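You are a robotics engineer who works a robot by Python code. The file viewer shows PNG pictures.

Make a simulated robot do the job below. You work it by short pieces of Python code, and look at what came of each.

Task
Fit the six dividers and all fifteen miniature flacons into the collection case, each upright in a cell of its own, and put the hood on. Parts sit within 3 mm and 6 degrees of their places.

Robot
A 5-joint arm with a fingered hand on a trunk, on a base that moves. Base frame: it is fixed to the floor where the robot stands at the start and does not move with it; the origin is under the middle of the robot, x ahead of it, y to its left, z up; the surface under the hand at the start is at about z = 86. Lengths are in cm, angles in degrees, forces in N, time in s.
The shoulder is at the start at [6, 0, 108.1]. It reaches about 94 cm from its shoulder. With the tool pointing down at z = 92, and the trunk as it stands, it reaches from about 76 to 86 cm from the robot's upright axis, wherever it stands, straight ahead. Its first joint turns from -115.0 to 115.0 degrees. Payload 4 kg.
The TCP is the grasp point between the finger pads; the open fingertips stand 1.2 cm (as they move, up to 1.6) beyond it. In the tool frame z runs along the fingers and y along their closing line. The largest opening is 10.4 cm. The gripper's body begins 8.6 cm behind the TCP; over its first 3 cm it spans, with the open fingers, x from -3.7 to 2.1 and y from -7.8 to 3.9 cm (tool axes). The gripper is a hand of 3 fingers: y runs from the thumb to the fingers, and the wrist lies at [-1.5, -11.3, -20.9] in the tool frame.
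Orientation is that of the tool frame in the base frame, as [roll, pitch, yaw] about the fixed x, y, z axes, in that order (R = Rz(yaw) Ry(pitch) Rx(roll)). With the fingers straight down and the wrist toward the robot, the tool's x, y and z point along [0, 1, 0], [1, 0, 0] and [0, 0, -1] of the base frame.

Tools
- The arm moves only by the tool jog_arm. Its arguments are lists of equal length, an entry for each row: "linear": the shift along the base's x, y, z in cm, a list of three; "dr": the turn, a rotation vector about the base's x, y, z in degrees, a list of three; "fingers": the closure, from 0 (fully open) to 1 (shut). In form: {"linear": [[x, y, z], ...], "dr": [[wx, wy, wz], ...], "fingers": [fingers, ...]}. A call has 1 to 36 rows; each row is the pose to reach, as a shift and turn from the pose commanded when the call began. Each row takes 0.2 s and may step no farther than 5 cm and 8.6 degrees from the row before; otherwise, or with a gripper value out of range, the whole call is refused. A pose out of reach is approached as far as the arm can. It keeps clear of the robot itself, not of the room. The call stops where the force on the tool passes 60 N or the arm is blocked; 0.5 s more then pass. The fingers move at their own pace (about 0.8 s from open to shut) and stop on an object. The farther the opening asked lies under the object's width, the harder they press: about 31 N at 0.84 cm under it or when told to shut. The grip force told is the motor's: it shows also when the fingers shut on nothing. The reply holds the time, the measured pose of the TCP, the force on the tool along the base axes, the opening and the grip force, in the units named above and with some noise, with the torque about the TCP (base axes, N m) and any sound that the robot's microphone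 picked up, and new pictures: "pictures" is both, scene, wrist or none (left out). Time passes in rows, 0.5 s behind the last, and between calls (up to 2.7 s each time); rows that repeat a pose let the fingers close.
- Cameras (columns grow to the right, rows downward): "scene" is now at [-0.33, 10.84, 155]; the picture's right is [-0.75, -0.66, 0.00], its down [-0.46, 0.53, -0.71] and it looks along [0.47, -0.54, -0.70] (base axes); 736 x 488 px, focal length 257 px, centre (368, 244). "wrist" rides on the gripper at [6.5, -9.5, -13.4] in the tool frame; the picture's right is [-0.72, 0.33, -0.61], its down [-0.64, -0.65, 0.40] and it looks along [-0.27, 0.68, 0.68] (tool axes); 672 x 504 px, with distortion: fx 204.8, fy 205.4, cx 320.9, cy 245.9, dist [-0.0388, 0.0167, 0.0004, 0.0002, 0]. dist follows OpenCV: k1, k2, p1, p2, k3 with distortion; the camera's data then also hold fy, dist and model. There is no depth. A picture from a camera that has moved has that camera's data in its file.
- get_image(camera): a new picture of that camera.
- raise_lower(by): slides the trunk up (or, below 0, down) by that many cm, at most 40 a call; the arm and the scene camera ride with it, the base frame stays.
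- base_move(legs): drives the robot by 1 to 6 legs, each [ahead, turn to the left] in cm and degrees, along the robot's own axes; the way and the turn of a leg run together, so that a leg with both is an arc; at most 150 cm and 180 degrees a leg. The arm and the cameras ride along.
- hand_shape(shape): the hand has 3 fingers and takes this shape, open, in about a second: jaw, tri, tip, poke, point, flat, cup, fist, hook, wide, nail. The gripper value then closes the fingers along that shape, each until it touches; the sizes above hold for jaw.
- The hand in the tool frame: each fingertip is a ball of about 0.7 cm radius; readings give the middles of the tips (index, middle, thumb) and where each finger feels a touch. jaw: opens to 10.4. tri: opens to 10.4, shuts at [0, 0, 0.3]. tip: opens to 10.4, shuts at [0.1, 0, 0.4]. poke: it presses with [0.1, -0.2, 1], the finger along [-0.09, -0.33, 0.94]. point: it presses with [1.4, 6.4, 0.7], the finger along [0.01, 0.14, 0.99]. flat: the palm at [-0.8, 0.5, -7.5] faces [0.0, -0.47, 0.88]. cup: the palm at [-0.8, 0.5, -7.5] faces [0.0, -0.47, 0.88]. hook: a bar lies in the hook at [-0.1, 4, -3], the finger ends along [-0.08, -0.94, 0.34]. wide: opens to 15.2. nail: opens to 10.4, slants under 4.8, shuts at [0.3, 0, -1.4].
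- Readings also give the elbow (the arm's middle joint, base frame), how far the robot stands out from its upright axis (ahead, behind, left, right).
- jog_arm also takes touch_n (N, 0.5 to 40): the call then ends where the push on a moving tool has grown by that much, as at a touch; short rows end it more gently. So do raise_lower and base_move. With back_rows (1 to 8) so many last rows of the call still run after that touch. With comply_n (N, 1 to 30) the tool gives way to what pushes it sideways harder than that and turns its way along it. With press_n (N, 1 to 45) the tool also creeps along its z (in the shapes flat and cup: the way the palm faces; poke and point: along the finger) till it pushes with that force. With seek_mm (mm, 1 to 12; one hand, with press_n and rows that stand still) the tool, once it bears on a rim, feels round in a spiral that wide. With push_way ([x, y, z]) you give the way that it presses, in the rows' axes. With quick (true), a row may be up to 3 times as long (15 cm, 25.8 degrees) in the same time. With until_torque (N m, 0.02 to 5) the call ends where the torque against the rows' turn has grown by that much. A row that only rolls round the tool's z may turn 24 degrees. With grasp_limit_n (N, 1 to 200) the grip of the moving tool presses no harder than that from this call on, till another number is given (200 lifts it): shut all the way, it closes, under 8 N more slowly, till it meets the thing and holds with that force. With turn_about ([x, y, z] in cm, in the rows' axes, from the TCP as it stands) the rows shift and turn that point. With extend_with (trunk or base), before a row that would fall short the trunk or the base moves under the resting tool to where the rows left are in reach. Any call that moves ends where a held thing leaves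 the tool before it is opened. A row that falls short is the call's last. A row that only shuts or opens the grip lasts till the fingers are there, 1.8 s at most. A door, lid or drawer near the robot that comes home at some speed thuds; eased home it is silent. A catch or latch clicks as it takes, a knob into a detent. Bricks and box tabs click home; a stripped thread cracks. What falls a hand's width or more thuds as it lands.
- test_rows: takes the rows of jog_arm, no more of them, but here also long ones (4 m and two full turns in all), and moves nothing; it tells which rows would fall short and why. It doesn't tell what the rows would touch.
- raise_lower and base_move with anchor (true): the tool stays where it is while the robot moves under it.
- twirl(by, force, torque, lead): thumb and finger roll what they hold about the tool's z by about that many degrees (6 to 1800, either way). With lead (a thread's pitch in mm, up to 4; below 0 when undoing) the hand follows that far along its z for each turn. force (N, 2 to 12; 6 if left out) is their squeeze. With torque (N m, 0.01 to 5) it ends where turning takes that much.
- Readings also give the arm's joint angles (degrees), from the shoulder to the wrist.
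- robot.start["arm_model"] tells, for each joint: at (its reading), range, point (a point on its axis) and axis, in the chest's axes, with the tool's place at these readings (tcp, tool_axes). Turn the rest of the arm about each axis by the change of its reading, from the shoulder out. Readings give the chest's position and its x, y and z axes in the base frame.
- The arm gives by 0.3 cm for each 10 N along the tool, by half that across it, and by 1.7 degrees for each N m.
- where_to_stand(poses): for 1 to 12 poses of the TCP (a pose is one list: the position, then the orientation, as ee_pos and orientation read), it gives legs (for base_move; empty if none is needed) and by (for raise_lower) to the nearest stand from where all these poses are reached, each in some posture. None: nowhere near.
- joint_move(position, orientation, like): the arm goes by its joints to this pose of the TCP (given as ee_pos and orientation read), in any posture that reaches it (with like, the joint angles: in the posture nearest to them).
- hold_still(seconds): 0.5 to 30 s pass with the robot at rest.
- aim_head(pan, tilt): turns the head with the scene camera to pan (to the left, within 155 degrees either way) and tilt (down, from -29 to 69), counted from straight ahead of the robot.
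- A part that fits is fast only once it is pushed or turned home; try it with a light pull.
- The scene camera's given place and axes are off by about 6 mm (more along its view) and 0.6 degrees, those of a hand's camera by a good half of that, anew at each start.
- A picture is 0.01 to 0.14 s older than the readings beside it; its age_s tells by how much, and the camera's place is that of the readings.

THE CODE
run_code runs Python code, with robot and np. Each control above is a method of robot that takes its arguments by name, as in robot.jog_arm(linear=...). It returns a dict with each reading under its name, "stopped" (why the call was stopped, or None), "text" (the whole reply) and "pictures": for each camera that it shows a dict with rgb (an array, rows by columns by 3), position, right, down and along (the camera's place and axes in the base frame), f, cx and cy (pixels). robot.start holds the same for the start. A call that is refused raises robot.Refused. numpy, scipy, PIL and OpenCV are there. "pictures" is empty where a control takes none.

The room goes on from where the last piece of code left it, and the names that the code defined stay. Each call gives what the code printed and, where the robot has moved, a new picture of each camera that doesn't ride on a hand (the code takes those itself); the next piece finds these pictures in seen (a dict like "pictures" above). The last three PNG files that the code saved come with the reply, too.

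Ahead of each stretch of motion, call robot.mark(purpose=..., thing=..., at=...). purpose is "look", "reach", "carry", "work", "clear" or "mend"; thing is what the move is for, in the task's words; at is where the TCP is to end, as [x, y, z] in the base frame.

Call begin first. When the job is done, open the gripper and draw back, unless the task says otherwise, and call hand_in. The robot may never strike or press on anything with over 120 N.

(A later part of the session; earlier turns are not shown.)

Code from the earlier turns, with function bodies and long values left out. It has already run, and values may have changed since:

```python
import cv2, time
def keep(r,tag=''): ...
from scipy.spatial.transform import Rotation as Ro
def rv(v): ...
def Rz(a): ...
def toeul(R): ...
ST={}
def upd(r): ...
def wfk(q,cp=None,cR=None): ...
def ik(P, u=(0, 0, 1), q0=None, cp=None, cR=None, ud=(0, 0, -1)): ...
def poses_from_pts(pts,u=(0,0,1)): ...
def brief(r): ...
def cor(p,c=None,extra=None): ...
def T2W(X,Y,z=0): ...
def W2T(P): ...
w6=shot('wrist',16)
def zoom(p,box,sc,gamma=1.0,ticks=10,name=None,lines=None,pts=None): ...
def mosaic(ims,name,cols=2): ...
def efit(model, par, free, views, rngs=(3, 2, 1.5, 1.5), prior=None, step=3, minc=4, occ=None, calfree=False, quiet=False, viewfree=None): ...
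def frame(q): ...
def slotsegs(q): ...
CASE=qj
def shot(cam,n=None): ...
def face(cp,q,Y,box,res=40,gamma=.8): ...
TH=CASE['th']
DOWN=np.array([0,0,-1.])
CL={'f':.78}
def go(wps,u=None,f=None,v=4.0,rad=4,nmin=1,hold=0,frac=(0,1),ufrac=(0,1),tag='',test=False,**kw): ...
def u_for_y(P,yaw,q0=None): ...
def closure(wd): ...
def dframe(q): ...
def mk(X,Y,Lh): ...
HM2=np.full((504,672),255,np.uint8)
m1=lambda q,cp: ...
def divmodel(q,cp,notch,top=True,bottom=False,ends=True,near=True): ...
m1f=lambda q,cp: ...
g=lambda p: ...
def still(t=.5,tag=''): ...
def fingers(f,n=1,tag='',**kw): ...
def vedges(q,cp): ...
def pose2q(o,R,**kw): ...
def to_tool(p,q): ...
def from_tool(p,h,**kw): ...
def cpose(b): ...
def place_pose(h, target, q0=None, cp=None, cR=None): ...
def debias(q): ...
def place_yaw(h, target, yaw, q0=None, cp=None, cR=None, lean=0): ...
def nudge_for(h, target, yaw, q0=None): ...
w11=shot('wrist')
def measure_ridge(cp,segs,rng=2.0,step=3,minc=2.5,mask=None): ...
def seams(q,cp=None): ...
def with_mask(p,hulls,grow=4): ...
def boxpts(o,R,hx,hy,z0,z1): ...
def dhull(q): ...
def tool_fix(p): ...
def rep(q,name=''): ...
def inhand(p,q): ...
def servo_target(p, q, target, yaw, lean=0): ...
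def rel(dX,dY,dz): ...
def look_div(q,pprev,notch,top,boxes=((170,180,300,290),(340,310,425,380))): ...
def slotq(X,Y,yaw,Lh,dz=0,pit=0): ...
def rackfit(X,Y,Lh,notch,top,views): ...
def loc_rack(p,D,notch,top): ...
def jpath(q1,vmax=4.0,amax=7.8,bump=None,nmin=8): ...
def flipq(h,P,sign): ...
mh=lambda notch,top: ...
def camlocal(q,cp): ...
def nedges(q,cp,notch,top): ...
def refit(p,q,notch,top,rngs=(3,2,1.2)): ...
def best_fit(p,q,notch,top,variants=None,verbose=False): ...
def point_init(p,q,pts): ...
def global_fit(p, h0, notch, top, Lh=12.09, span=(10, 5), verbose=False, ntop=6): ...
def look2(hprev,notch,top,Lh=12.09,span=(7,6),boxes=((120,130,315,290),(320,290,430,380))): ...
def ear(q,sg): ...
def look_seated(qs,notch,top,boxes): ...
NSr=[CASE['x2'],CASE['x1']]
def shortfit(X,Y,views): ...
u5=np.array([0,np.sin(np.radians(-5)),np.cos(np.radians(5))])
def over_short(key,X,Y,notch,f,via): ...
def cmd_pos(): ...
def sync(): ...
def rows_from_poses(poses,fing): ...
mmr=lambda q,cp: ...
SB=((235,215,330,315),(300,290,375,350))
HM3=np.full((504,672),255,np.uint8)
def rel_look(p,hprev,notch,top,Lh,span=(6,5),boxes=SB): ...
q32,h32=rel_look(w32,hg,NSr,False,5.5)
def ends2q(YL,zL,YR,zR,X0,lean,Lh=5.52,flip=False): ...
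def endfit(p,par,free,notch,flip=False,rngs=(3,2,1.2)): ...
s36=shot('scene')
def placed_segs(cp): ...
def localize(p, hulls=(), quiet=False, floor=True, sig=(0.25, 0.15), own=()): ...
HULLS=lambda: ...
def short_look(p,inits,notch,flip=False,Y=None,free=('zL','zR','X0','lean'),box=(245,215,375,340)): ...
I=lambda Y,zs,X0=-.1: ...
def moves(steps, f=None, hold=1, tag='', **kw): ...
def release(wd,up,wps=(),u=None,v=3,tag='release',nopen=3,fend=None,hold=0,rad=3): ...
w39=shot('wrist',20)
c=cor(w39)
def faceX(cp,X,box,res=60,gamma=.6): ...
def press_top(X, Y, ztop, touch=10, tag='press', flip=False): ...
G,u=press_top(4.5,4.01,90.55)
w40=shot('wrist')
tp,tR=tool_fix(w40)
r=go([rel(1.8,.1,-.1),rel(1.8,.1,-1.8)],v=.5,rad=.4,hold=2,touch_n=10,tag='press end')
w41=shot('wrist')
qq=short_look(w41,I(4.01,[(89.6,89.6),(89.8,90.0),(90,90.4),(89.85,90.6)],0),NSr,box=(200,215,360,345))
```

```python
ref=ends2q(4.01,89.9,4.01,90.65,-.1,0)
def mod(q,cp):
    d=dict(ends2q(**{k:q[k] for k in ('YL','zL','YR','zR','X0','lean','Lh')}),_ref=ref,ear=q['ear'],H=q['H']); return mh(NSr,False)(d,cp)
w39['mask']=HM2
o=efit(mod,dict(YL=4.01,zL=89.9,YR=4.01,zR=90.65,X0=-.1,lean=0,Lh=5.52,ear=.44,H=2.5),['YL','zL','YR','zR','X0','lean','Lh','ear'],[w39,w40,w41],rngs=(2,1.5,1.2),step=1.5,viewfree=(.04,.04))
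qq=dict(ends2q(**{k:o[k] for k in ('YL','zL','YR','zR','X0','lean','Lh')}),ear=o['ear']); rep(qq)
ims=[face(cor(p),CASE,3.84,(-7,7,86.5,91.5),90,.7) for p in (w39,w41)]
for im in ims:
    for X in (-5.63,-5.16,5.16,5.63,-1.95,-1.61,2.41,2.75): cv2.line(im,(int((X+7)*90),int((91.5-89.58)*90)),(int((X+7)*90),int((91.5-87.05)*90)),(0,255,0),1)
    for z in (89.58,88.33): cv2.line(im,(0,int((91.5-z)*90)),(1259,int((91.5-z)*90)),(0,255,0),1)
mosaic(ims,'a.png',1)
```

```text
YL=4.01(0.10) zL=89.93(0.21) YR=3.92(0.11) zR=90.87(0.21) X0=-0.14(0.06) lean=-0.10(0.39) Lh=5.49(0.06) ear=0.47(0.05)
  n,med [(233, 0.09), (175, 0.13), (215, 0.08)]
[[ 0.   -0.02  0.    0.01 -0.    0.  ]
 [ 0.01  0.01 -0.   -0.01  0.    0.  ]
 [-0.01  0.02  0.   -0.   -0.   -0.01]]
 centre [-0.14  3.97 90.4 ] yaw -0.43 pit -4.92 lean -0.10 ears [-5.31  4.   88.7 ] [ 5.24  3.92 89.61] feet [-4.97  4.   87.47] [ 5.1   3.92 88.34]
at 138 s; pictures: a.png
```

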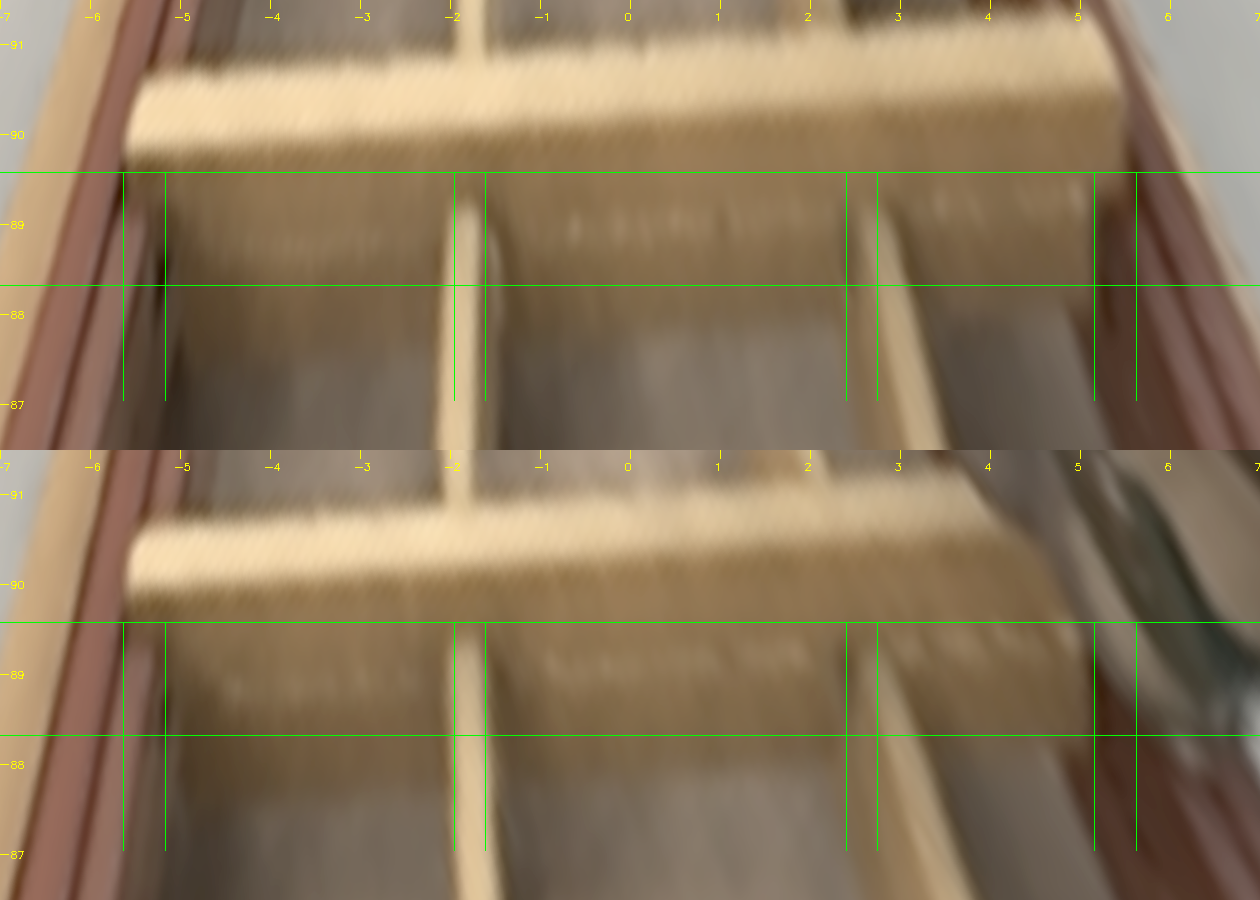

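```python
def raw(steps,f=None,tag='',**kw):
    # plain shifts from the commanded pose, in case axes; orientation follows the arm's plane
    sync(); pc=ST['pc']; u=ST['R'].T@DOWN
    pts=[pc+Rz(TH)@np.array(s,float) for s in steps]; po=poses_from_pts([pc]+pts,u); R0=po[0][1]
    n=len(steps); ff=[CL['f'] if f is None else f]*n
    r=robot.jog_arm(linear=[(p-pc).round(3).tolist() for p,R in po[1:]],dr=[np.degrees(Ro.from_matrix(R@R0.T).as_rotvec()).round(3).tolist() for p,R in po[1:]],fingers=ff,**kw)
    upd(r); keep(r,tag); brief(r); return r
st=[(0,0,0),(0,.05,0),(-.03,.1,0),(-.06,.15,0),(-.1,.2,0),(-.15,.25,0),(-.2,.25,0),(-.25,.2,0),(-.25,.15,0),(-.25,.1,0),(-.25,.1,0),(-.25,.1,0)]
r=raw(st,press_n=5,tag='drag end')
w42=shot('wrist'); w42['mask']=HM3
qq=short_look(w42,I(4.01,[(89.6,89.6),(89.8,90.0),(90,90.4),(89.85,90.6)],0),NSr,box=(200,215,360,345))
```

```text
STOP: None time_s 140.3 | ee_pos [23.82, -52.08, 91.46] | orientation [-177.5, -0.1, 167.4] | wrist_force [-0.9, 1.2, 4.1] | ft_torque [0.01, 0.01, -0.01] | width 0.02 | grip_force 8.5 | joint angles [-54.6, 20.7, 0.0, 124.0, 0.0, 1.0, 0.2] | robot x, y, heading [9.27, -103.29, 22.7] | chest position [8.98, -102.97, 109.27]
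  >> mean force: [0.64, 1.04, 4.48]
  >> joints allow a turn about the tool's z of: [0.0, 0.0]
loc: shift [-0.23  0.04 -0.06] rot [-0.16  0.14  0.04] score 353 [(188, 0.1), (114, 0.11), (5, 0.11), (219, 0.59)]
score 184 centre [-0.09  4.01 90.33] yaw -0.00 pit -3.56 lean 0.11 ears [-5.33  4.01 88.75] [ 5.29  4.01 89.41] feet [-5.01  4.01 87.52] [ 5.13  4.01 88.15]
at 140 s; pictures: scene, a.png
```

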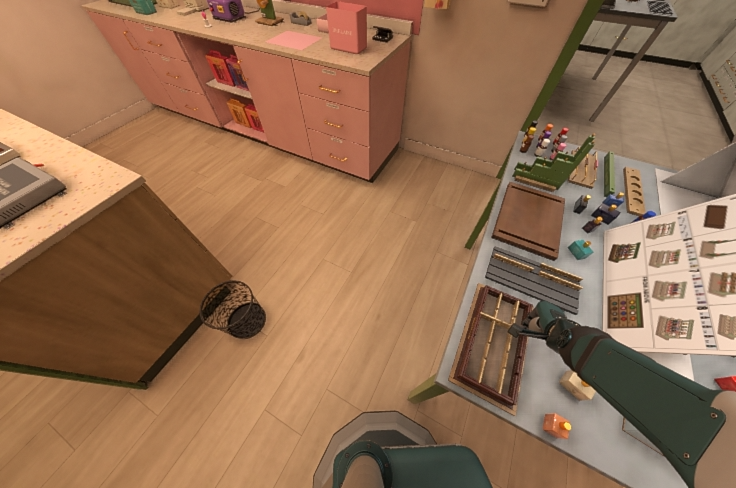

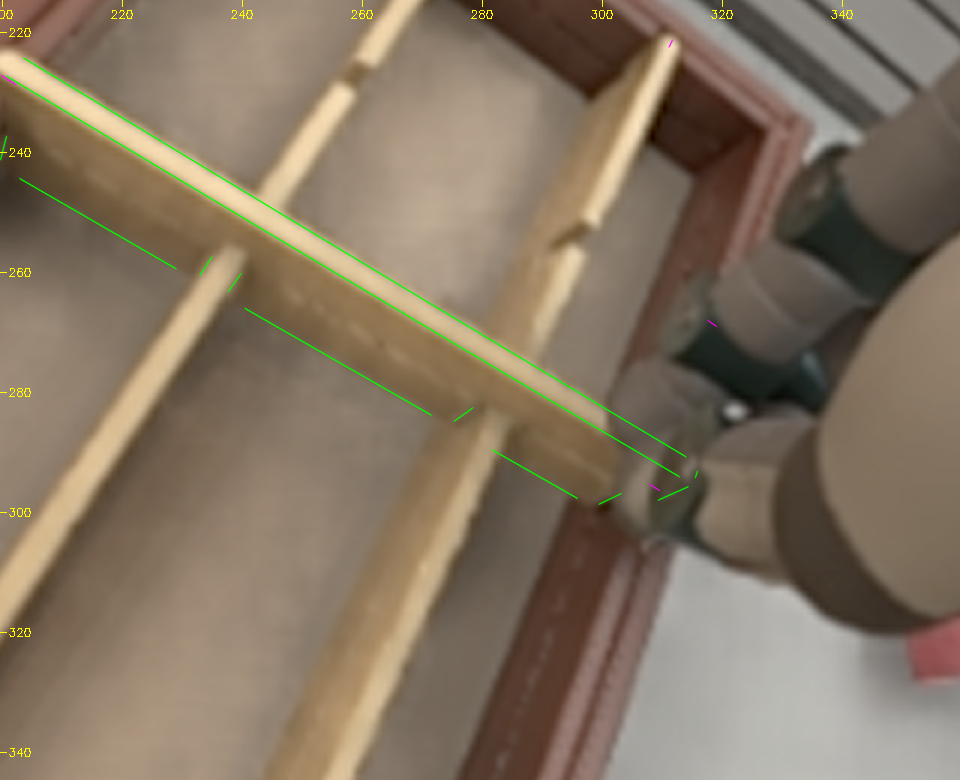

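```python
tp,tR=tool_fix(w42); tips=W2T(tp+np.array(ST['r']['fingertips'])@tR.T); print(tips)
dY=3.45-tips[0,1]; dX=4.4-tips[0,0]
r=go([rel(0,0,.35),rel(dX,dY,.35),rel(dX,dY,0),rel(dX,dY+.35,-.6),rel(dX,dY+.45,-1.25)],v=.3,rad=.15,hold=2,touch_n=9,tag='slant press')
w43=shot('wrist'); w43['mask']=HM3
qq=short_look(w43,I(4.01,[(89.6,89.6),(89.8,90.0),(90,90.4),(89.85,90.6)],0),NSr,box=(190,205,350,335))
tp,tR=tool_fix(w43); print(W2T(tp+np.array(ST['r']['fingertips'])@tR.T))
```

```text
[[ 3.95  4.33 90.97]
 [ 5.64  3.87 91.05]
 [ 4.5   3.35 91.25]]
STOP: stopped in row 12: the force on the tool changed by as much as was asked; the commanded pose now lies on the row's line, as far along as the tool got time_s 143.2 | ee_pos [24.09, -52.7, 91.1] | orientation [-177.3, 0.0, 166.8] | wrist_force [-1.1, -3.6, 2.6] | ft_torque [0.01, -0.02, 0.02] | width 0.02 | grip_force 8.1 | joint angles [-54.0, 20.5, 0.0, 125.0, 0.0, 0.3, 0.1] | robot x, y, heading [9.27, -103.29, 22.7] | chest position [8.97, -103.0, 109.26]
  >> joints allow a turn about the tool's z of: [0.0, 0.0]
  >> stopped in row 12: the force on the tool changed by as much as was asked; the commanded pose now lies on the row's line, as far along as the tool got
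   err [-0.13 -0.14  0.89] [-0.22 -0.05  0.15]
loc: shift [-0.1 -0.2 -0.1] rot [-0.1   0.1  -0.18] score 378 [(195, 0.1), (115, 0.1), (5, 0.15), (228, 0.52)]
score 125 centre [-0.17  4.01 90.02] yaw 0.00 pit -6.24 lean 0.99 ears [-5.32  4.03 88.2 ] [ 5.25  4.03 89.36] feet [-4.95  4.05 86.98] [ 5.15  4.05 88.09]
[[ 4.43  3.23 90.65]
 [ 6.15  3.02 90.67]
 [ 5.13  2.48 90.72]]
at 143 s; pictures: scene, a.png
```

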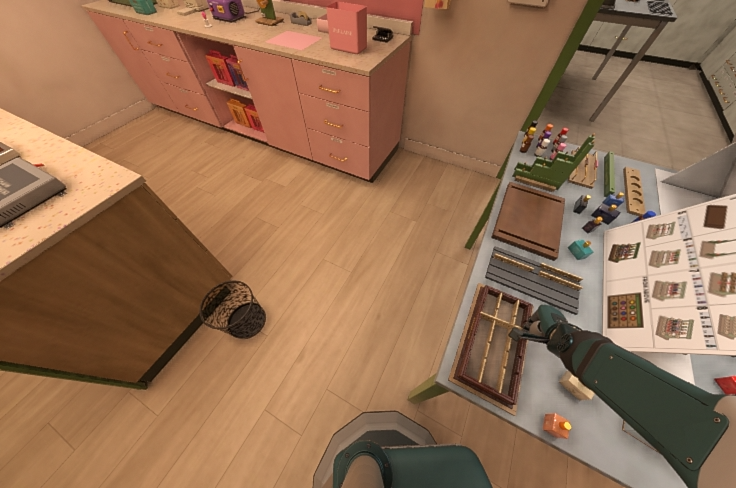

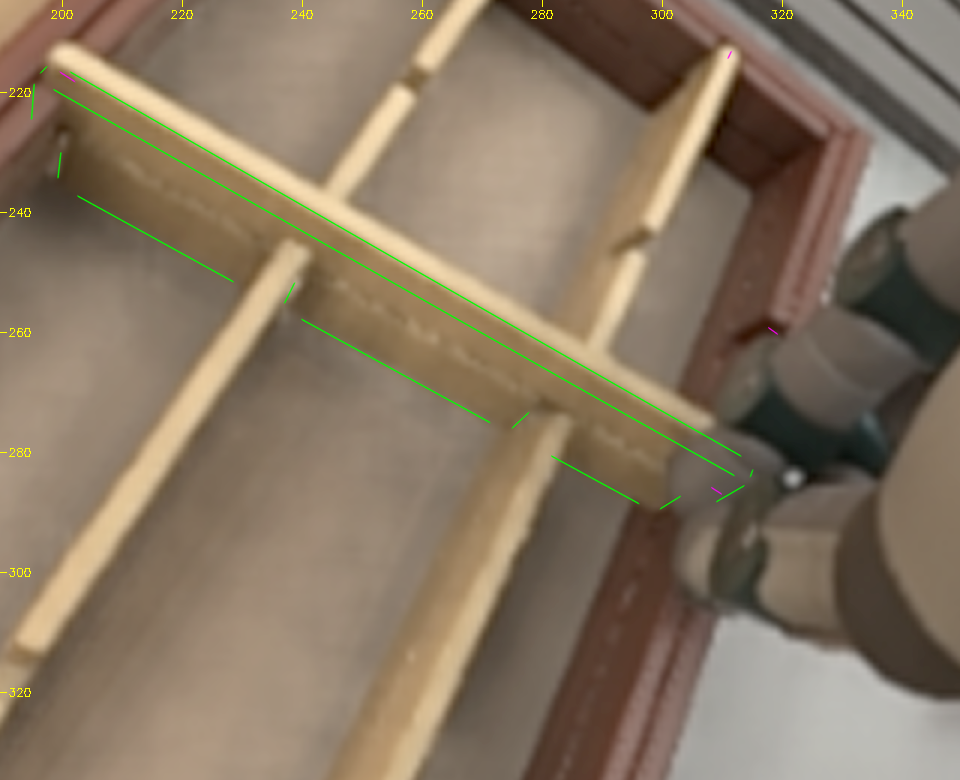

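```python
G=T2W(.35,4.0,90.05)
robot.mark(purpose='mend',thing='first short divider',at=G.tolist())
r=go([rel(0,-.2,1.2),T2W(.35,4.0,92.6),G+[0,0,1.5],G],u5,closure(1.7),v=1.5,rad=.8,hold=1,frac=(.1,.35),ufrac=(.1,.6),touch_n=5,tag='regrasp c')
print(r['fingertips'])
w44=shot('wrist'); w44['mask']=HM2
qq=short_look(w44,I(4.05,[(89.85,90.6),(90,90.7),(89.9,90.8)],-.1),NSr)
tp,tR=tool_fix(w44); print(W2T(tp),W2T(tp+np.array(ST['r']['fingertips'])@tR.T))
```

```text
STOP: None time_s 146.8 | ee_pos [19.27, -51.48, 89.97] | orientation [175.3, -0.1, 172.4] | wrist_force [0.9, 0.1, -0.2] | ft_torque [-0.03, -0.02, -0.05] | width 1.6 | grip_force 0.0 | joint angles [-59.8, 22.1, 0.0, 129.5, 0.0, -13.3, 0.3] | robot x, y, heading [9.27, -103.29, 22.7] | chest position [8.98, -102.96, 109.26]
  >> joints allow a turn about the tool's z of: [0.0, 0.0]
   err [-0.14 -0.   -0.08] [-0.29  0.14 -0.14]
[[0.56, 1.56, 0.39], [-1.14, 1.53, 0.41], [-0.04, -1.61, 0.37]]
loc: shift [-0.17  0.09 -0.04] rot [-0.05 -0.06 -0.19] score 247 [(144, 0.18), (84, 0.09), (4, 0.11), (152, 0.61)]
score 87 centre [-0.23  4.05 90.48] yaw -0.00 pit -5.43 lean -5.77 ears [-5.41  3.92 88.74] [ 5.18  3.92 89.75] feet [-5.06  3.8  87.52] [ 5.06  3.8  88.49]
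[ 0.09  4.04 89.93] [[-0.44  5.64 89.66]
 [ 1.26  5.58 89.64]
 [ 0.1   2.47 89.43]]
at 147 s; pictures: scene, a.png
```

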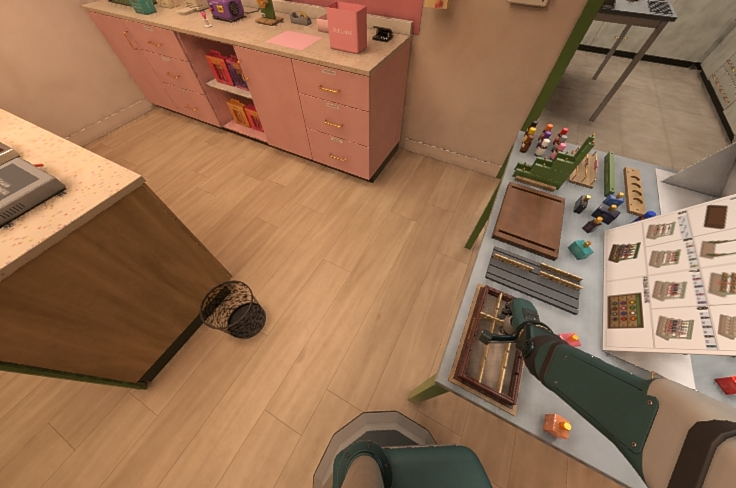

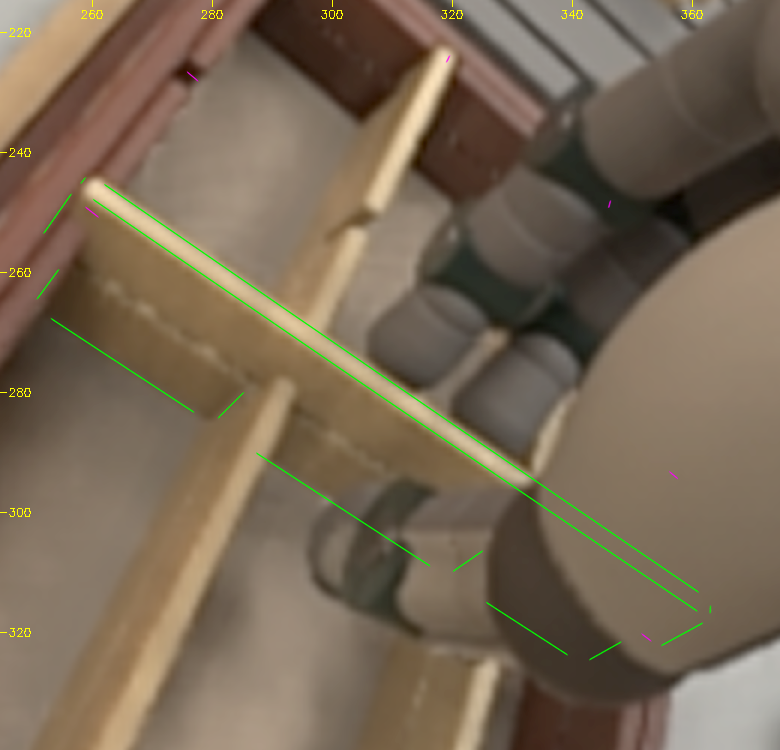

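```python
r=fingers(1.0,2,grasp_limit_n=8,tag='grip c2')
r=go([rel(0,0,2.75),rel(-.6,.8,2.75),rel(-.6,.8,1.45)],v=.6,rad=.3,hold=2,touch_n=8,tag='level on rim')
w45=shot('wrist'); w45['mask']=HM3
hh=(np.array([.25,0,-.45]),h32[1])
w45,q45,h45=look2(hh,NSr,False,5.52,span=(5,6),boxes=SB)
```

```text
STOP: None time_s 148.1 | ee_pos [19.27, -51.47, 89.97] | orientation [175.3, -0.1, 172.4] | wrist_force [-0.3, 0.6, 1.2] | ft_torque [-0.01, -0.02, 0.03] | width 0.07 | grip_force 7.4 | joint angles [-59.8, 22.1, 0.0, 129.5, 0.0, -13.3, 0.3] | robot x, y, heading [9.27, -103.29, 22.7] | chest position [8.98, -102.96, 109.26]
  >> mean force: [0.03, 0.38, 0.4]
  >> touch: [[0.46, 0.17, 0.48], [-1.05, 0.13, 0.29], [-0.03, -0.23, 0.34]]
  >> joints allow a turn about the tool's z of: [0.0, 0.0]
STOP: None time_s 151.0 | ee_pos [18.69, -50.65, 91.45] | orientation [175.3, -0.2, 173.2] | wrist_force [4.6, 0.1, -0.6] | ft_torque [-0.04, 0.03, -0.03] | width 0.08 | grip_force 7.9 | joint angles [-60.6, 20.5, 0.0, 128.0, 0.0, -10.3, 0.2] | robot x, y, heading [9.27, -103.29, 22.7] | chest position [9.03, -102.94, 109.26]
  >> mean force: [4.34, 0.27, -1.45]
  >> touch: [[0.56, 0.03, 0.34], [-1.19, 0.05, 0.39], [-0.11, -0.33, 0.34]]
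  >> joints allow a turn about the tool's z of: [0.0, 0.0]
   err [-0.08 -0.05  0.03] [ 0.01  0.1  -0.08]
in hand [ 0.4  -0.17 -0.56] [177.21   5.37 178.18] score 38
loc: shift [-0.18 -0.55  0.25] rot [ 0.14 -0.07 -0.73] score 108 [(129, 0.55), (41, 0.8), (3, 3.63), (104, 0.39)]
 centre [-0.9   3.94 92.26] yaw 0.41 pit -5.71 lean 2.01 ears [-6.07  3.95 90.49] [ 4.52  4.03 91.55] feet [-5.71  4.   89.27] [ 4.4   4.07 90.28]
at 151 s; pictures: scene, a.png
```

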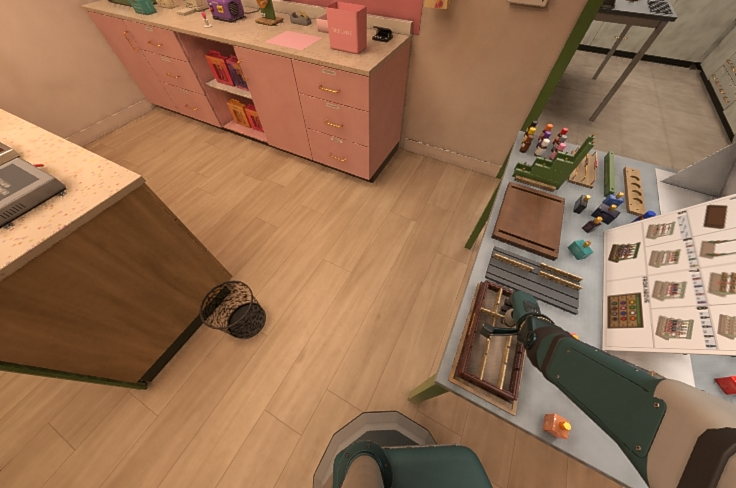

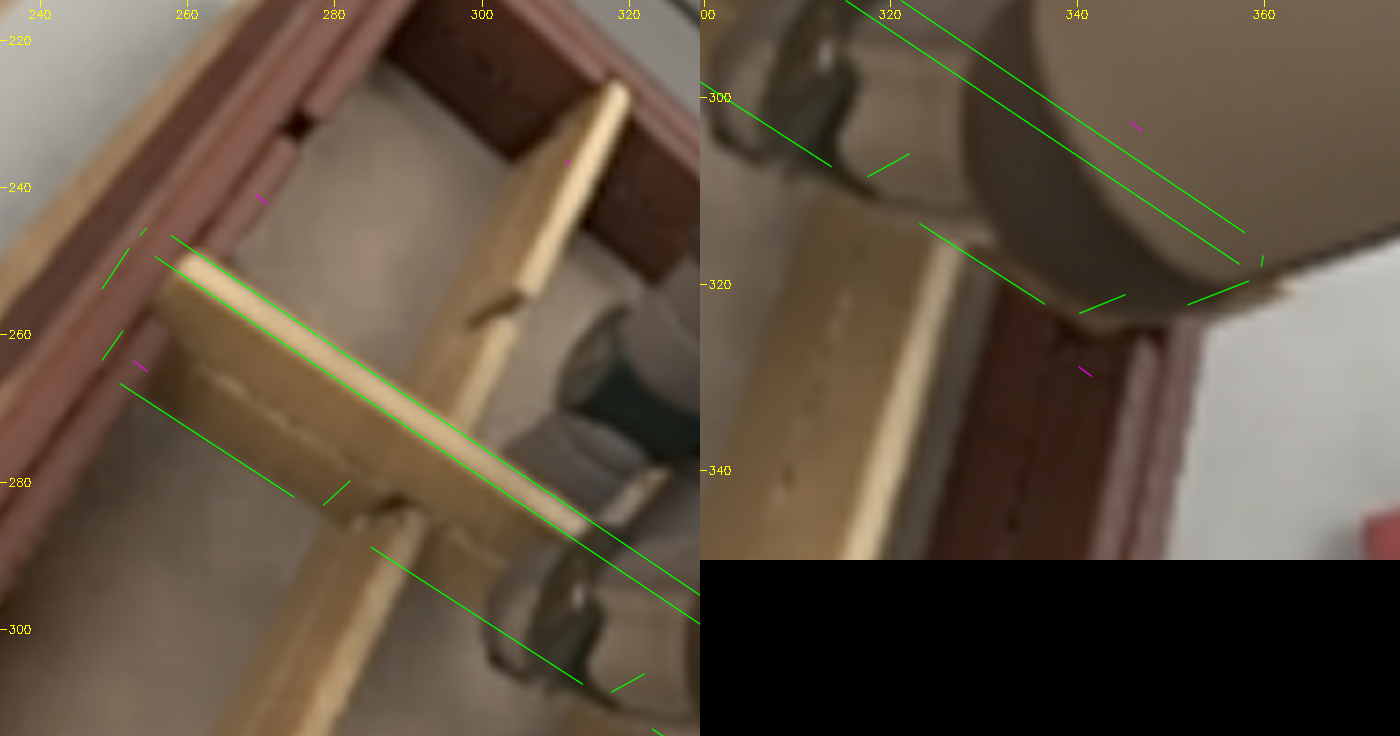

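```python
w45.pop('extra',None)
w45b=dict(w45); c=cor(w45b); c44=cor(w44)
def outline(q):
    F=frame(q); ax,ay=q['ix']+q['tw'],q['iy']+q['tw']; P=[F(a*ax,b*ay,q['zt']) for a,b in [(1,1),(1,-1),(-1,-1),(-1,1)]]
    return [(P[i],P[(i+1)%4]) for i in range(4)]
mosaic([zoom(c44,(0,150,420,504),1.8,.7,40,lines=outline(CASE)+slotsegs(CASE)),zoom(c,(0,150,420,504),1.8,.7,40,lines=outline(CASE)+slotsegs(CASE))],'a.png')
s45=shot('scene'); mosaic([zoom(cor(s36),(435,270,555,425),6,.8,20,lines=outline(CASE)),zoom(cor(s45),(435,270,555,425),6,.8,20,lines=outline(CASE))],'b.png')
```

```text
at 151 s; pictures: a.png, b.png
```

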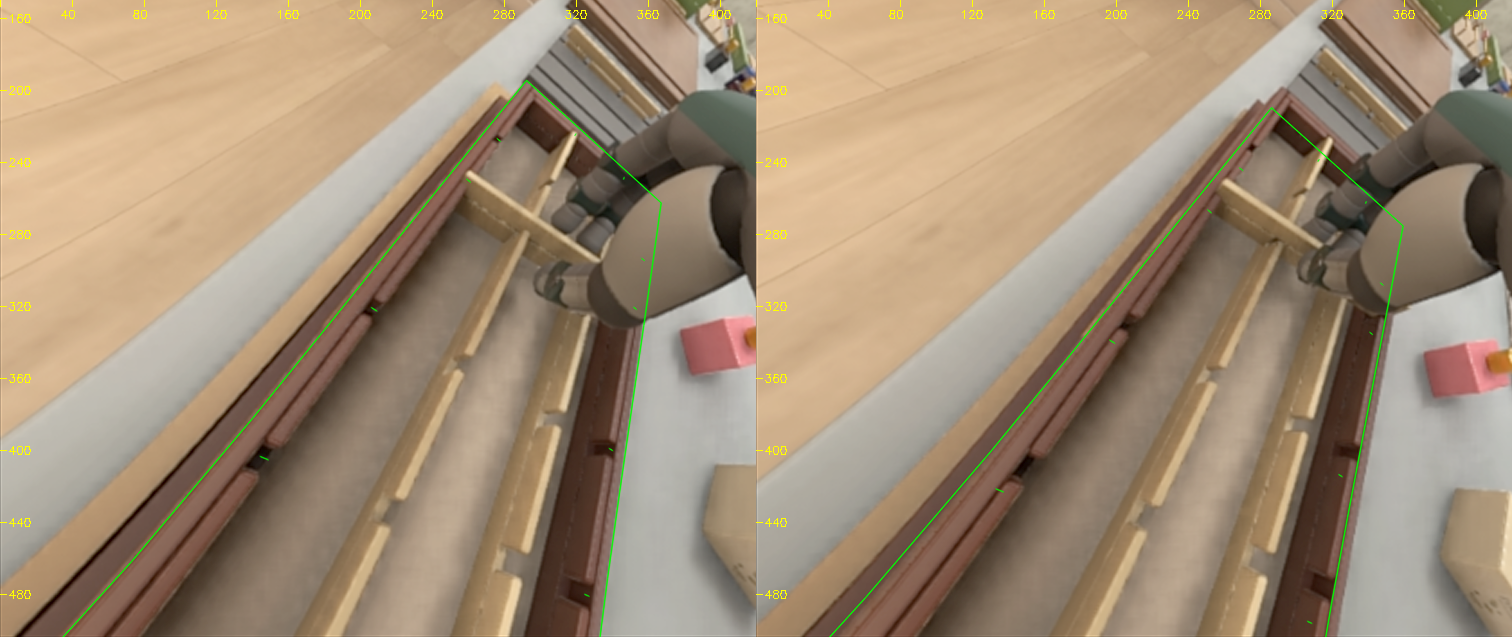

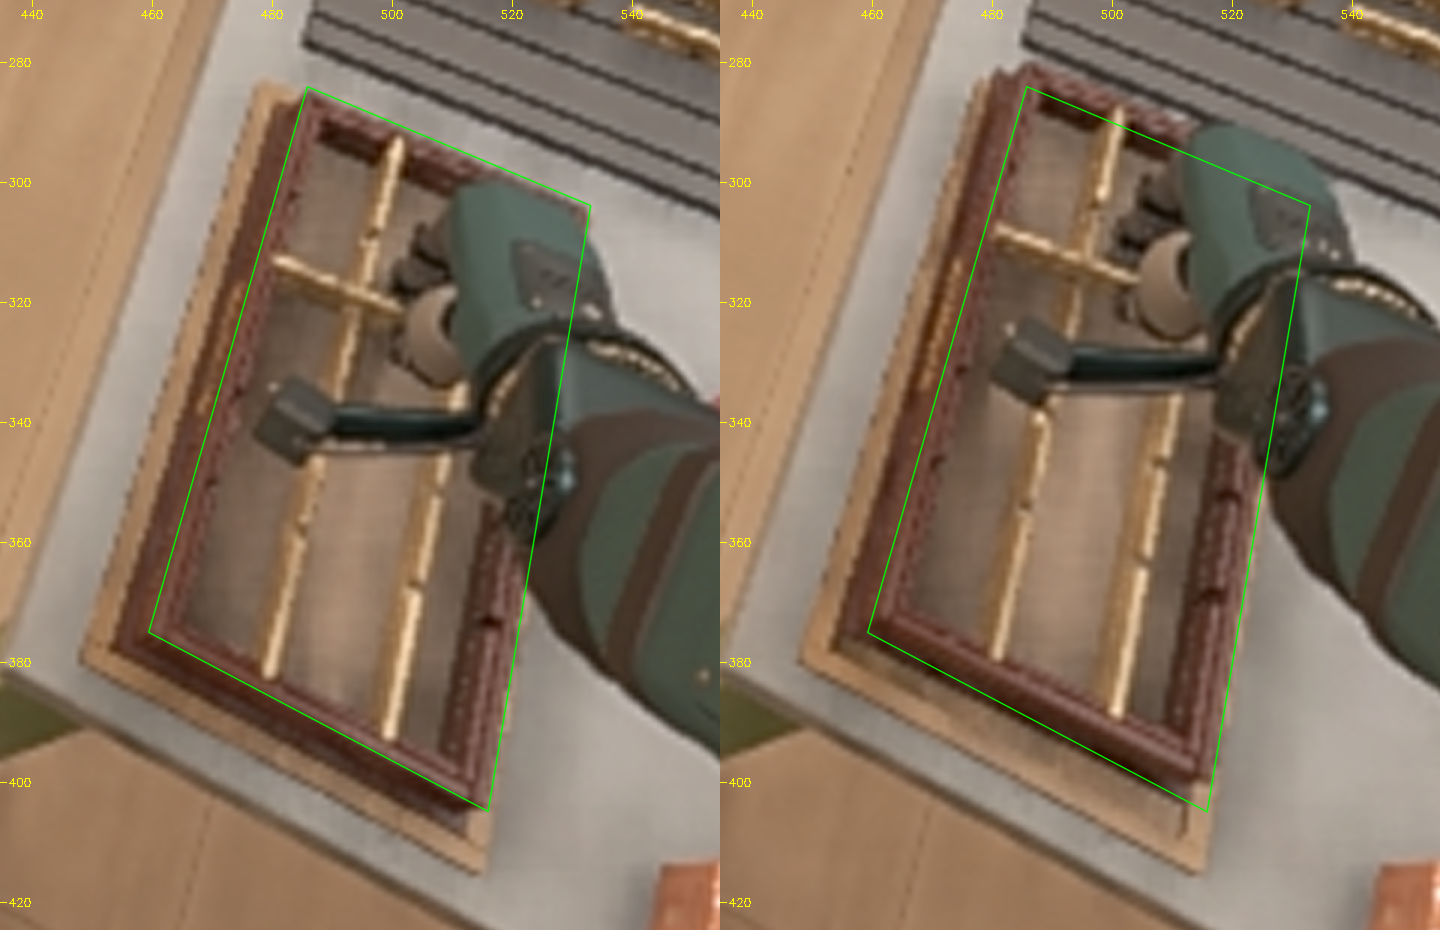

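```python
P0=np.array([19.27,-51.47,89.97])
robot.mark(purpose='mend',thing='collection case',at=P0.tolist())
T=W2T(ST['p']); T0=W2T(P0); print(T,T0)
r=go([T2W(T0[0],T[1]-.3,T[2]+.25),T2W(T0[0],T0[1]-.05,T[2]+.1),T2W(T0[0],T0[1]-.05,T0[2]+.5),T2W(T0[0],T0[1],T0[2])],v=.35,rad=.2,hold=3,touch_n=12,tag='case back')
w46=shot('wrist'); w46['mask']=HM3; s46=shot('scene')
localize(w46,[dhull(qq)]); c=cor(w46)
mosaic([zoom(c,(0,150,420,504),1.8,.7,40,lines=outline(CASE)+slotsegs(CASE)),zoom(cor(s46),(435,270,555,425),4.1,.8,20,lines=outline(CASE))],'a.png')
```

```text
[-0.46  4.74 91.45] [ 0.21  3.99 89.97]
STOP: None time_s 154.0 | ee_pos [19.1, -51.48, 90.38] | orientation [175.2, 0.0, 172.8] | wrist_force [-1.5, 0.4, 4.5] | ft_torque [-0.01, 0.0, -0.02] | width 0.07 | grip_force 7.6 | joint angles [-59.9, 21.6, 0.0, 129.5, 0.0, -12.9, 0.1] | robot x, y, heading [9.27, -103.29, 22.7] | chest position [8.97, -102.98, 109.27]
  >> mean force: [-0.22, 0.53, 4.31]
  >> touch: [[0.67, 0.09, 0.41], [-1.1, 0.15, 0.28], [0.02, -0.29, 0.29]]
  >> joints allow a turn about the tool's z of: [0.0, 0.0]
   err [-0.17 -0.01  0.41] [ 0.07 -0.21  0.26]
loc: shift [-0.23  0.21 -0.26] rot [-0.24 -0.07 -0.01] score 268 [(146, 0.18), (84, 0.08), (4, 0.37), (164, 0.43)]
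at 154 s; pictures: scene, a.png
```

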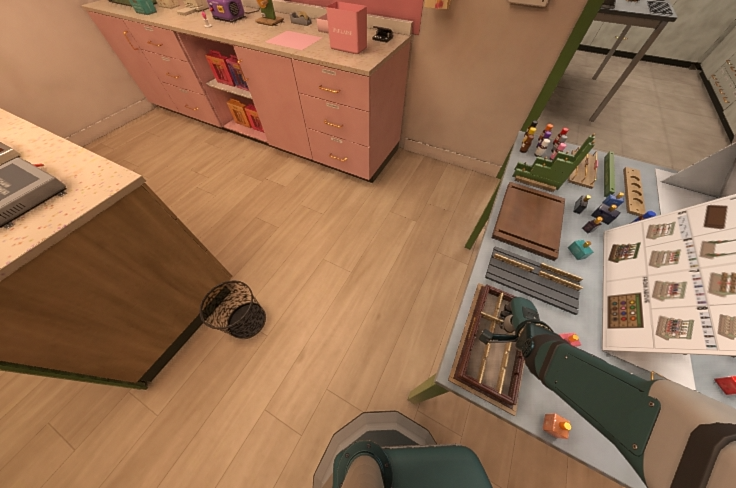

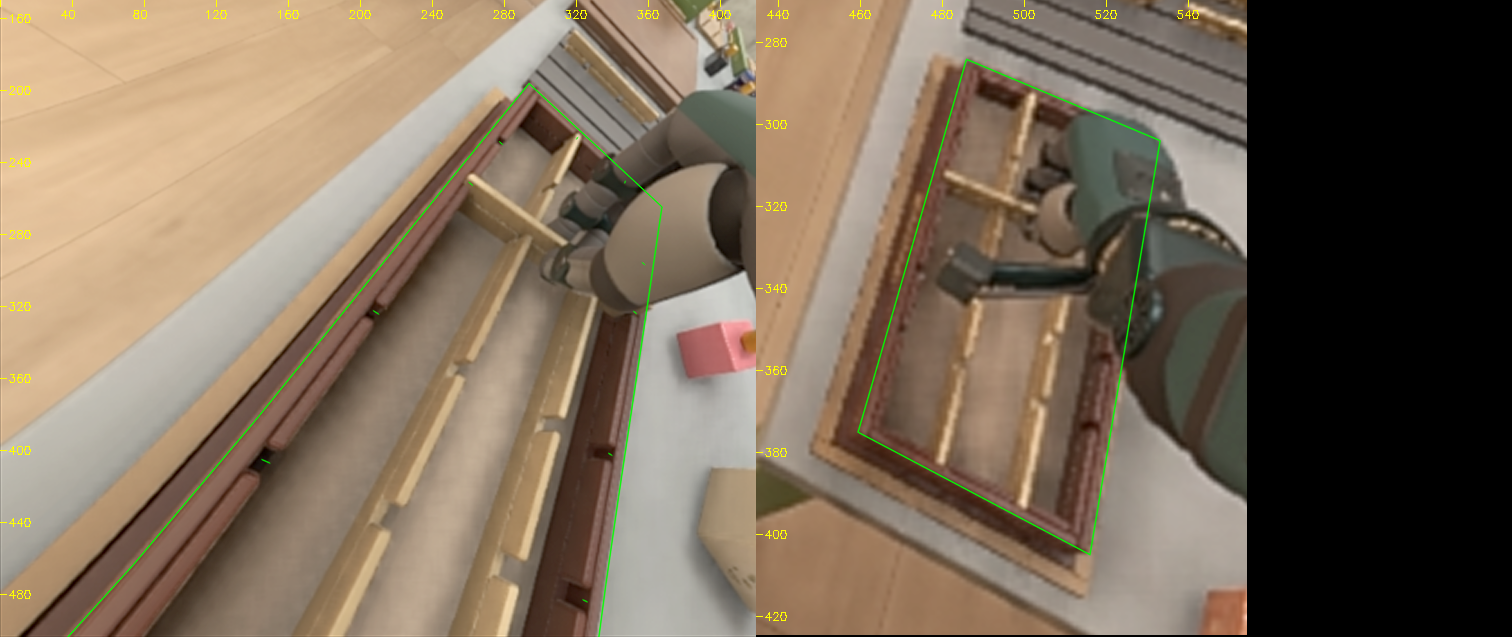

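```python
st=[(0.1,0,.2,0),(.1,0,.42,0)]
for k in range(3): st+=[(.1,.15,.45,0),(.1,.3,.45,0),(.1,.1,.45,0),(.1,-.15,.45,0),(.1,-.32,.45,0),(.1,-.1,.45,0)]
st+=[(.1,0,.45,0)]
robot.mark(purpose='mend',thing='first short divider',at=rel(0,0,.45).tolist())
r=moves(st,hold=4,touch_n=14,tag='rock')
w47=shot('wrist'); w47['mask']=HM3; s47=shot('scene')
qq=short_look(w47,I(4.01,[(89.9,90.7),(90.2,91.1),(90.3,91.3),(90.5,91)],-.1),NSr)
c=cor(w47); mosaic([zoom(c,(0,150,420,504),1.8,.7,40,lines=outline(CASE)+slotsegs(CASE)),zoom(cor(s47),(435,270,555,425),4.1,.8,20,lines=outline(CASE))],'b.png')
```

```text
STOP: None time_s 159.2 | ee_pos [19.13, -51.45, 90.94] | orientation [175.3, -0.1, 172.9] | wrist_force [0.7, 0.4, -0.3] | ft_torque [0.0, 0.02, 0.01] | width 0.03 | grip_force 8.0 | joint angles [-60.1, 20.6, 0.0, 129.6, 0.0, -11.8, 0.2] | robot x, y, heading [9.27, -103.29, 22.7] | chest position [8.98, -102.95, 109.26]
  >> mean force: [0.58, -0.08, 0.4]
  >> touch: [[0.59, 0.1, 0.49], [-1.07, 0.25, 0.26], [0.02, -0.16, 0.26]]
  >> joints allow a turn about the tool's z of: [0.0, 0.0]
   err [-0.07  0.03  0.11]
loc: shift [-0.28  0.19 -0.09] rot [-0.06 -0.23 -0.24] score 286 [(150, 0.13), (88, 0.08), (4, 0.22), (168, 0.48)]
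score 57 centre [-0.26  4.01 90.73] yaw 0.00 pit -5.72 lean 1.91 ears [-5.43  4.05 88.96] [ 5.16  4.05 90.02] feet [-5.06  4.09 87.74] [ 5.05  4.09 88.76]
at 159 s; pictures: scene, a.png, b.png
```

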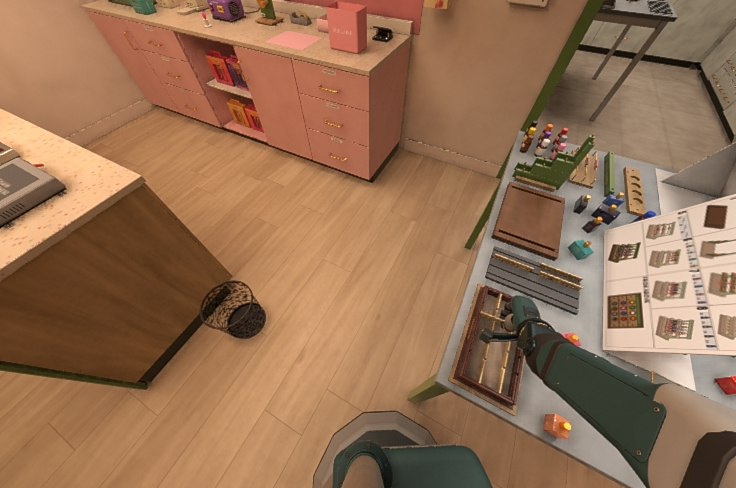

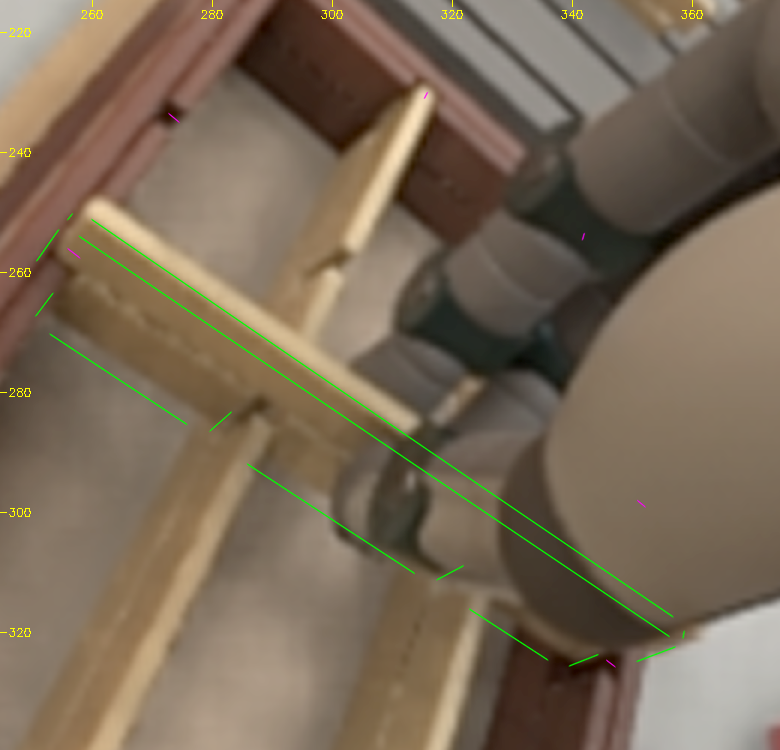

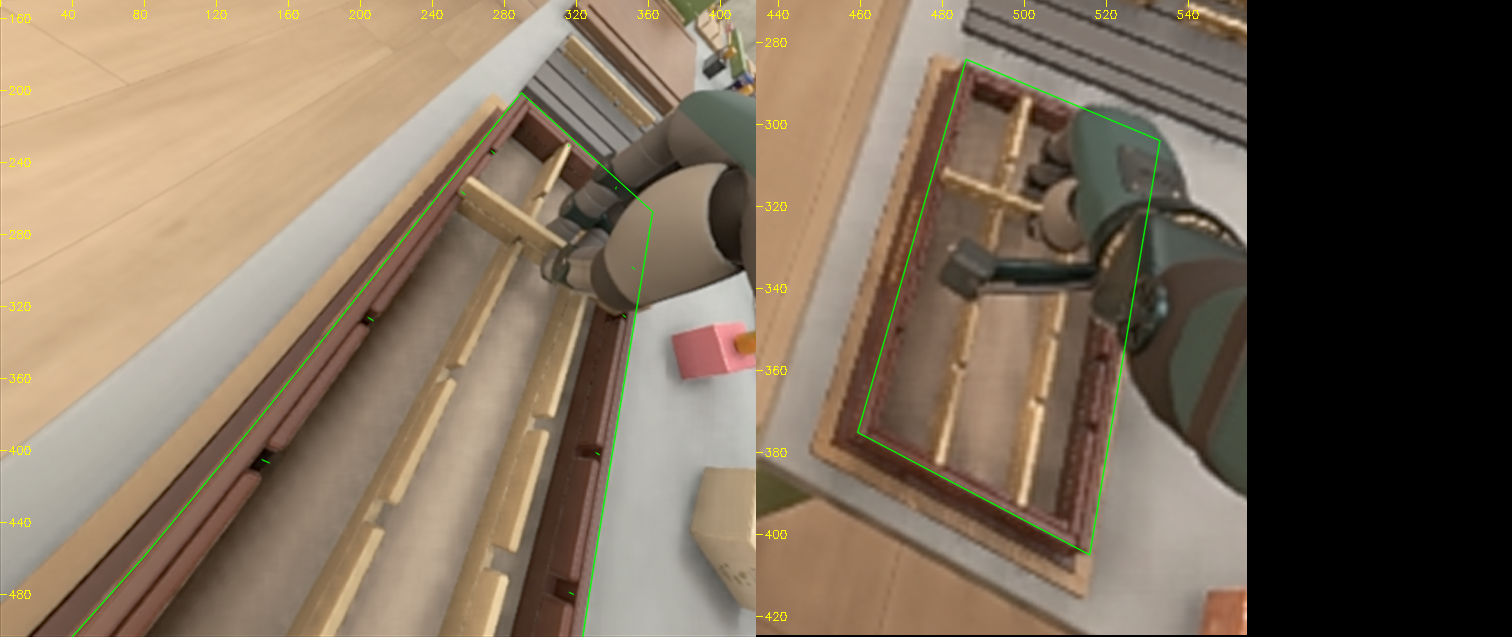

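```python
r=go(rel(0,0,2.1),v=.6,hold=2,touch_n=3,tag='lift c clear')
w48,q48,h48=look2((np.array([.25,0,-.2]),rv([0,5,0])@h32[1]),NSr,False,5.52,span=(5,7),boxes=SB)
```

```text
STOP: None time_s 161.2 | ee_pos [19.33, -51.31, 93.09] | orientation [175.2, -0.1, 172.8] | wrist_force [0.5, -0.3, 0.3] | ft_torque [0.01, 0.01, -0.01] | width 0.16 | grip_force 8.2 | joint angles [-60.0, 17.4, 0.0, 129.1, 0.0, -8.2, 0.1] | robot x, y, heading [9.27, -103.29, 22.7] | chest position [8.98, -102.95, 109.26]
  >> mean force: [0.14, 0.05, 0.27]
  >> touch: [[0.62, 0.12, 0.43], [-1.08, 0.2, 0.27], [-0.02, -0.32, 0.3]]
  >> joints allow a turn about the tool's z of: [0.0, 0.0]
   err [0.2  0.14 0.05] [ 0.1  -0.01  0.05]
in hand [ 0.26 -0.41 -0.76] [174.91   1.42 175.25] score 41
loc: shift [-0.24  0.12 -0.01] rot [ 0.1  -0.09 -0.27] score 284 [(155, 0.13), (89, 0.07), (4, 0.14), (171, 0.55)]
 centre [-0.18  3.84 93.78] yaw 3.56 pit -2.51 lean -0.44 ears [-5.43  3.51 92.3 ] [ 5.18  4.16 92.77] feet [-5.13  3.51 91.06] [ 5.    4.14 91.51]
at 161 s; pictures: scene, a.png
```

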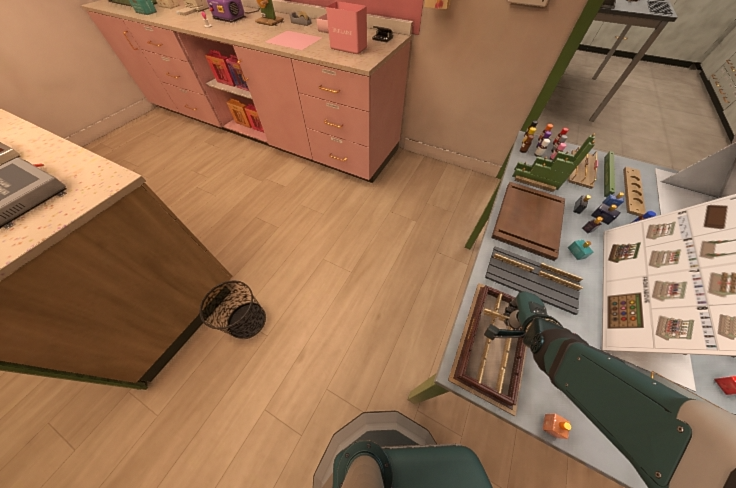

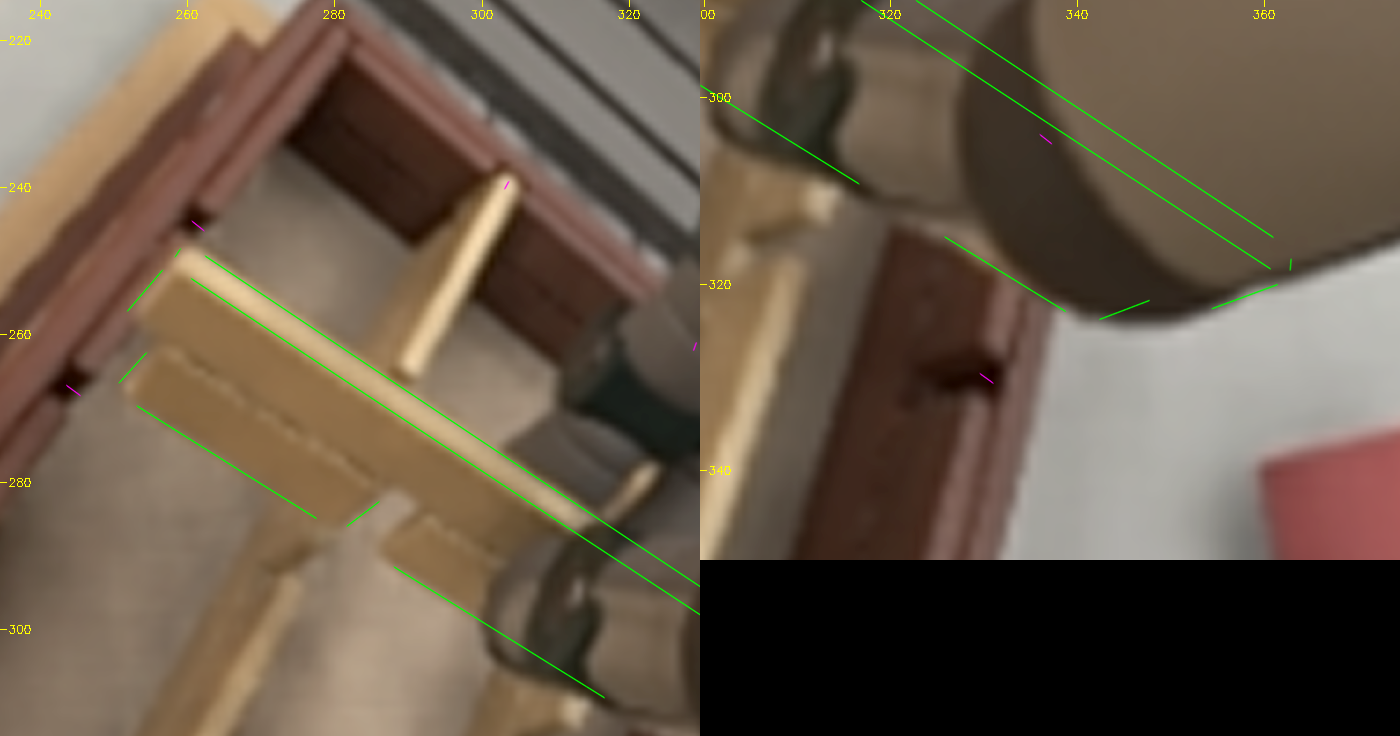

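```python
r=go([rel(-.45,.65,-.3),rel(-.45,.65,-1.55)],v=.45,rad=.3,hold=3,touch_n=7,tag='level on rim 2')
w49=shot('wrist'); w49['mask']=HM3
inits=[dict(YL=4.7+a,zL=92.08,YR=4.7+b,zR=92.08,X0=-.6+c,lean=0) for a in (-.3,0,.3) for b in (-.4,0,.4) for c in (-.1,.1)]
qq=short_look(w49,inits,NSr,free=('YL','YR','X0','lean'))
h49=inhand(w49,qq)[0]; print(h49[0],toeul(h49[1]))
```

```text
STOP: None time_s 163.2 | ee_pos [18.98, -50.72, 91.65] | orientation [175.3, -0.2, 172.9] | wrist_force [0.1, 0.1, 2.2] | ft_torque [0.0, -0.01, 0.0] | width 0.15 | grip_force 7.3 | joint angles [-60.3, 20.2, 0.0, 127.9, 0.0, -9.9, 0.4] | robot x, y, heading [9.27, -103.29, 22.7] | chest position [8.98, -102.97, 109.26]
  >> mean force: [0.33, 0.21, 2.84]
  >> touch: [[0.58, 0.18, 0.44], [-1.18, 0.26, 0.33], [0.0, -0.24, 0.29]]
  >> joints allow a turn about the tool's z of: [0.0, 0.0]
   err [ 0.02 -0.11  0.11] [-0.09  0.11 -0.16]
loc: shift [-0.23  0.23 -0.01] rot [ 0.04  0.07 -0.21] score 280 [(138, 0.13), (83, 0.06), (3, 0.25), (148, 0.3)]
score 98 centre [-0.66  4.88 92.08] yaw 2.88 pit -0.00 lean -1.26 ears [-5.98  4.59 90.83] [ 4.65  5.12 90.83] feet [-5.74  4.57 89.58] [ 4.41  5.09 89.58]
[ 0.3   0.   -0.44] [173.99  -0.01 176.61]
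at 163 s; pictures: scene, a.png
```

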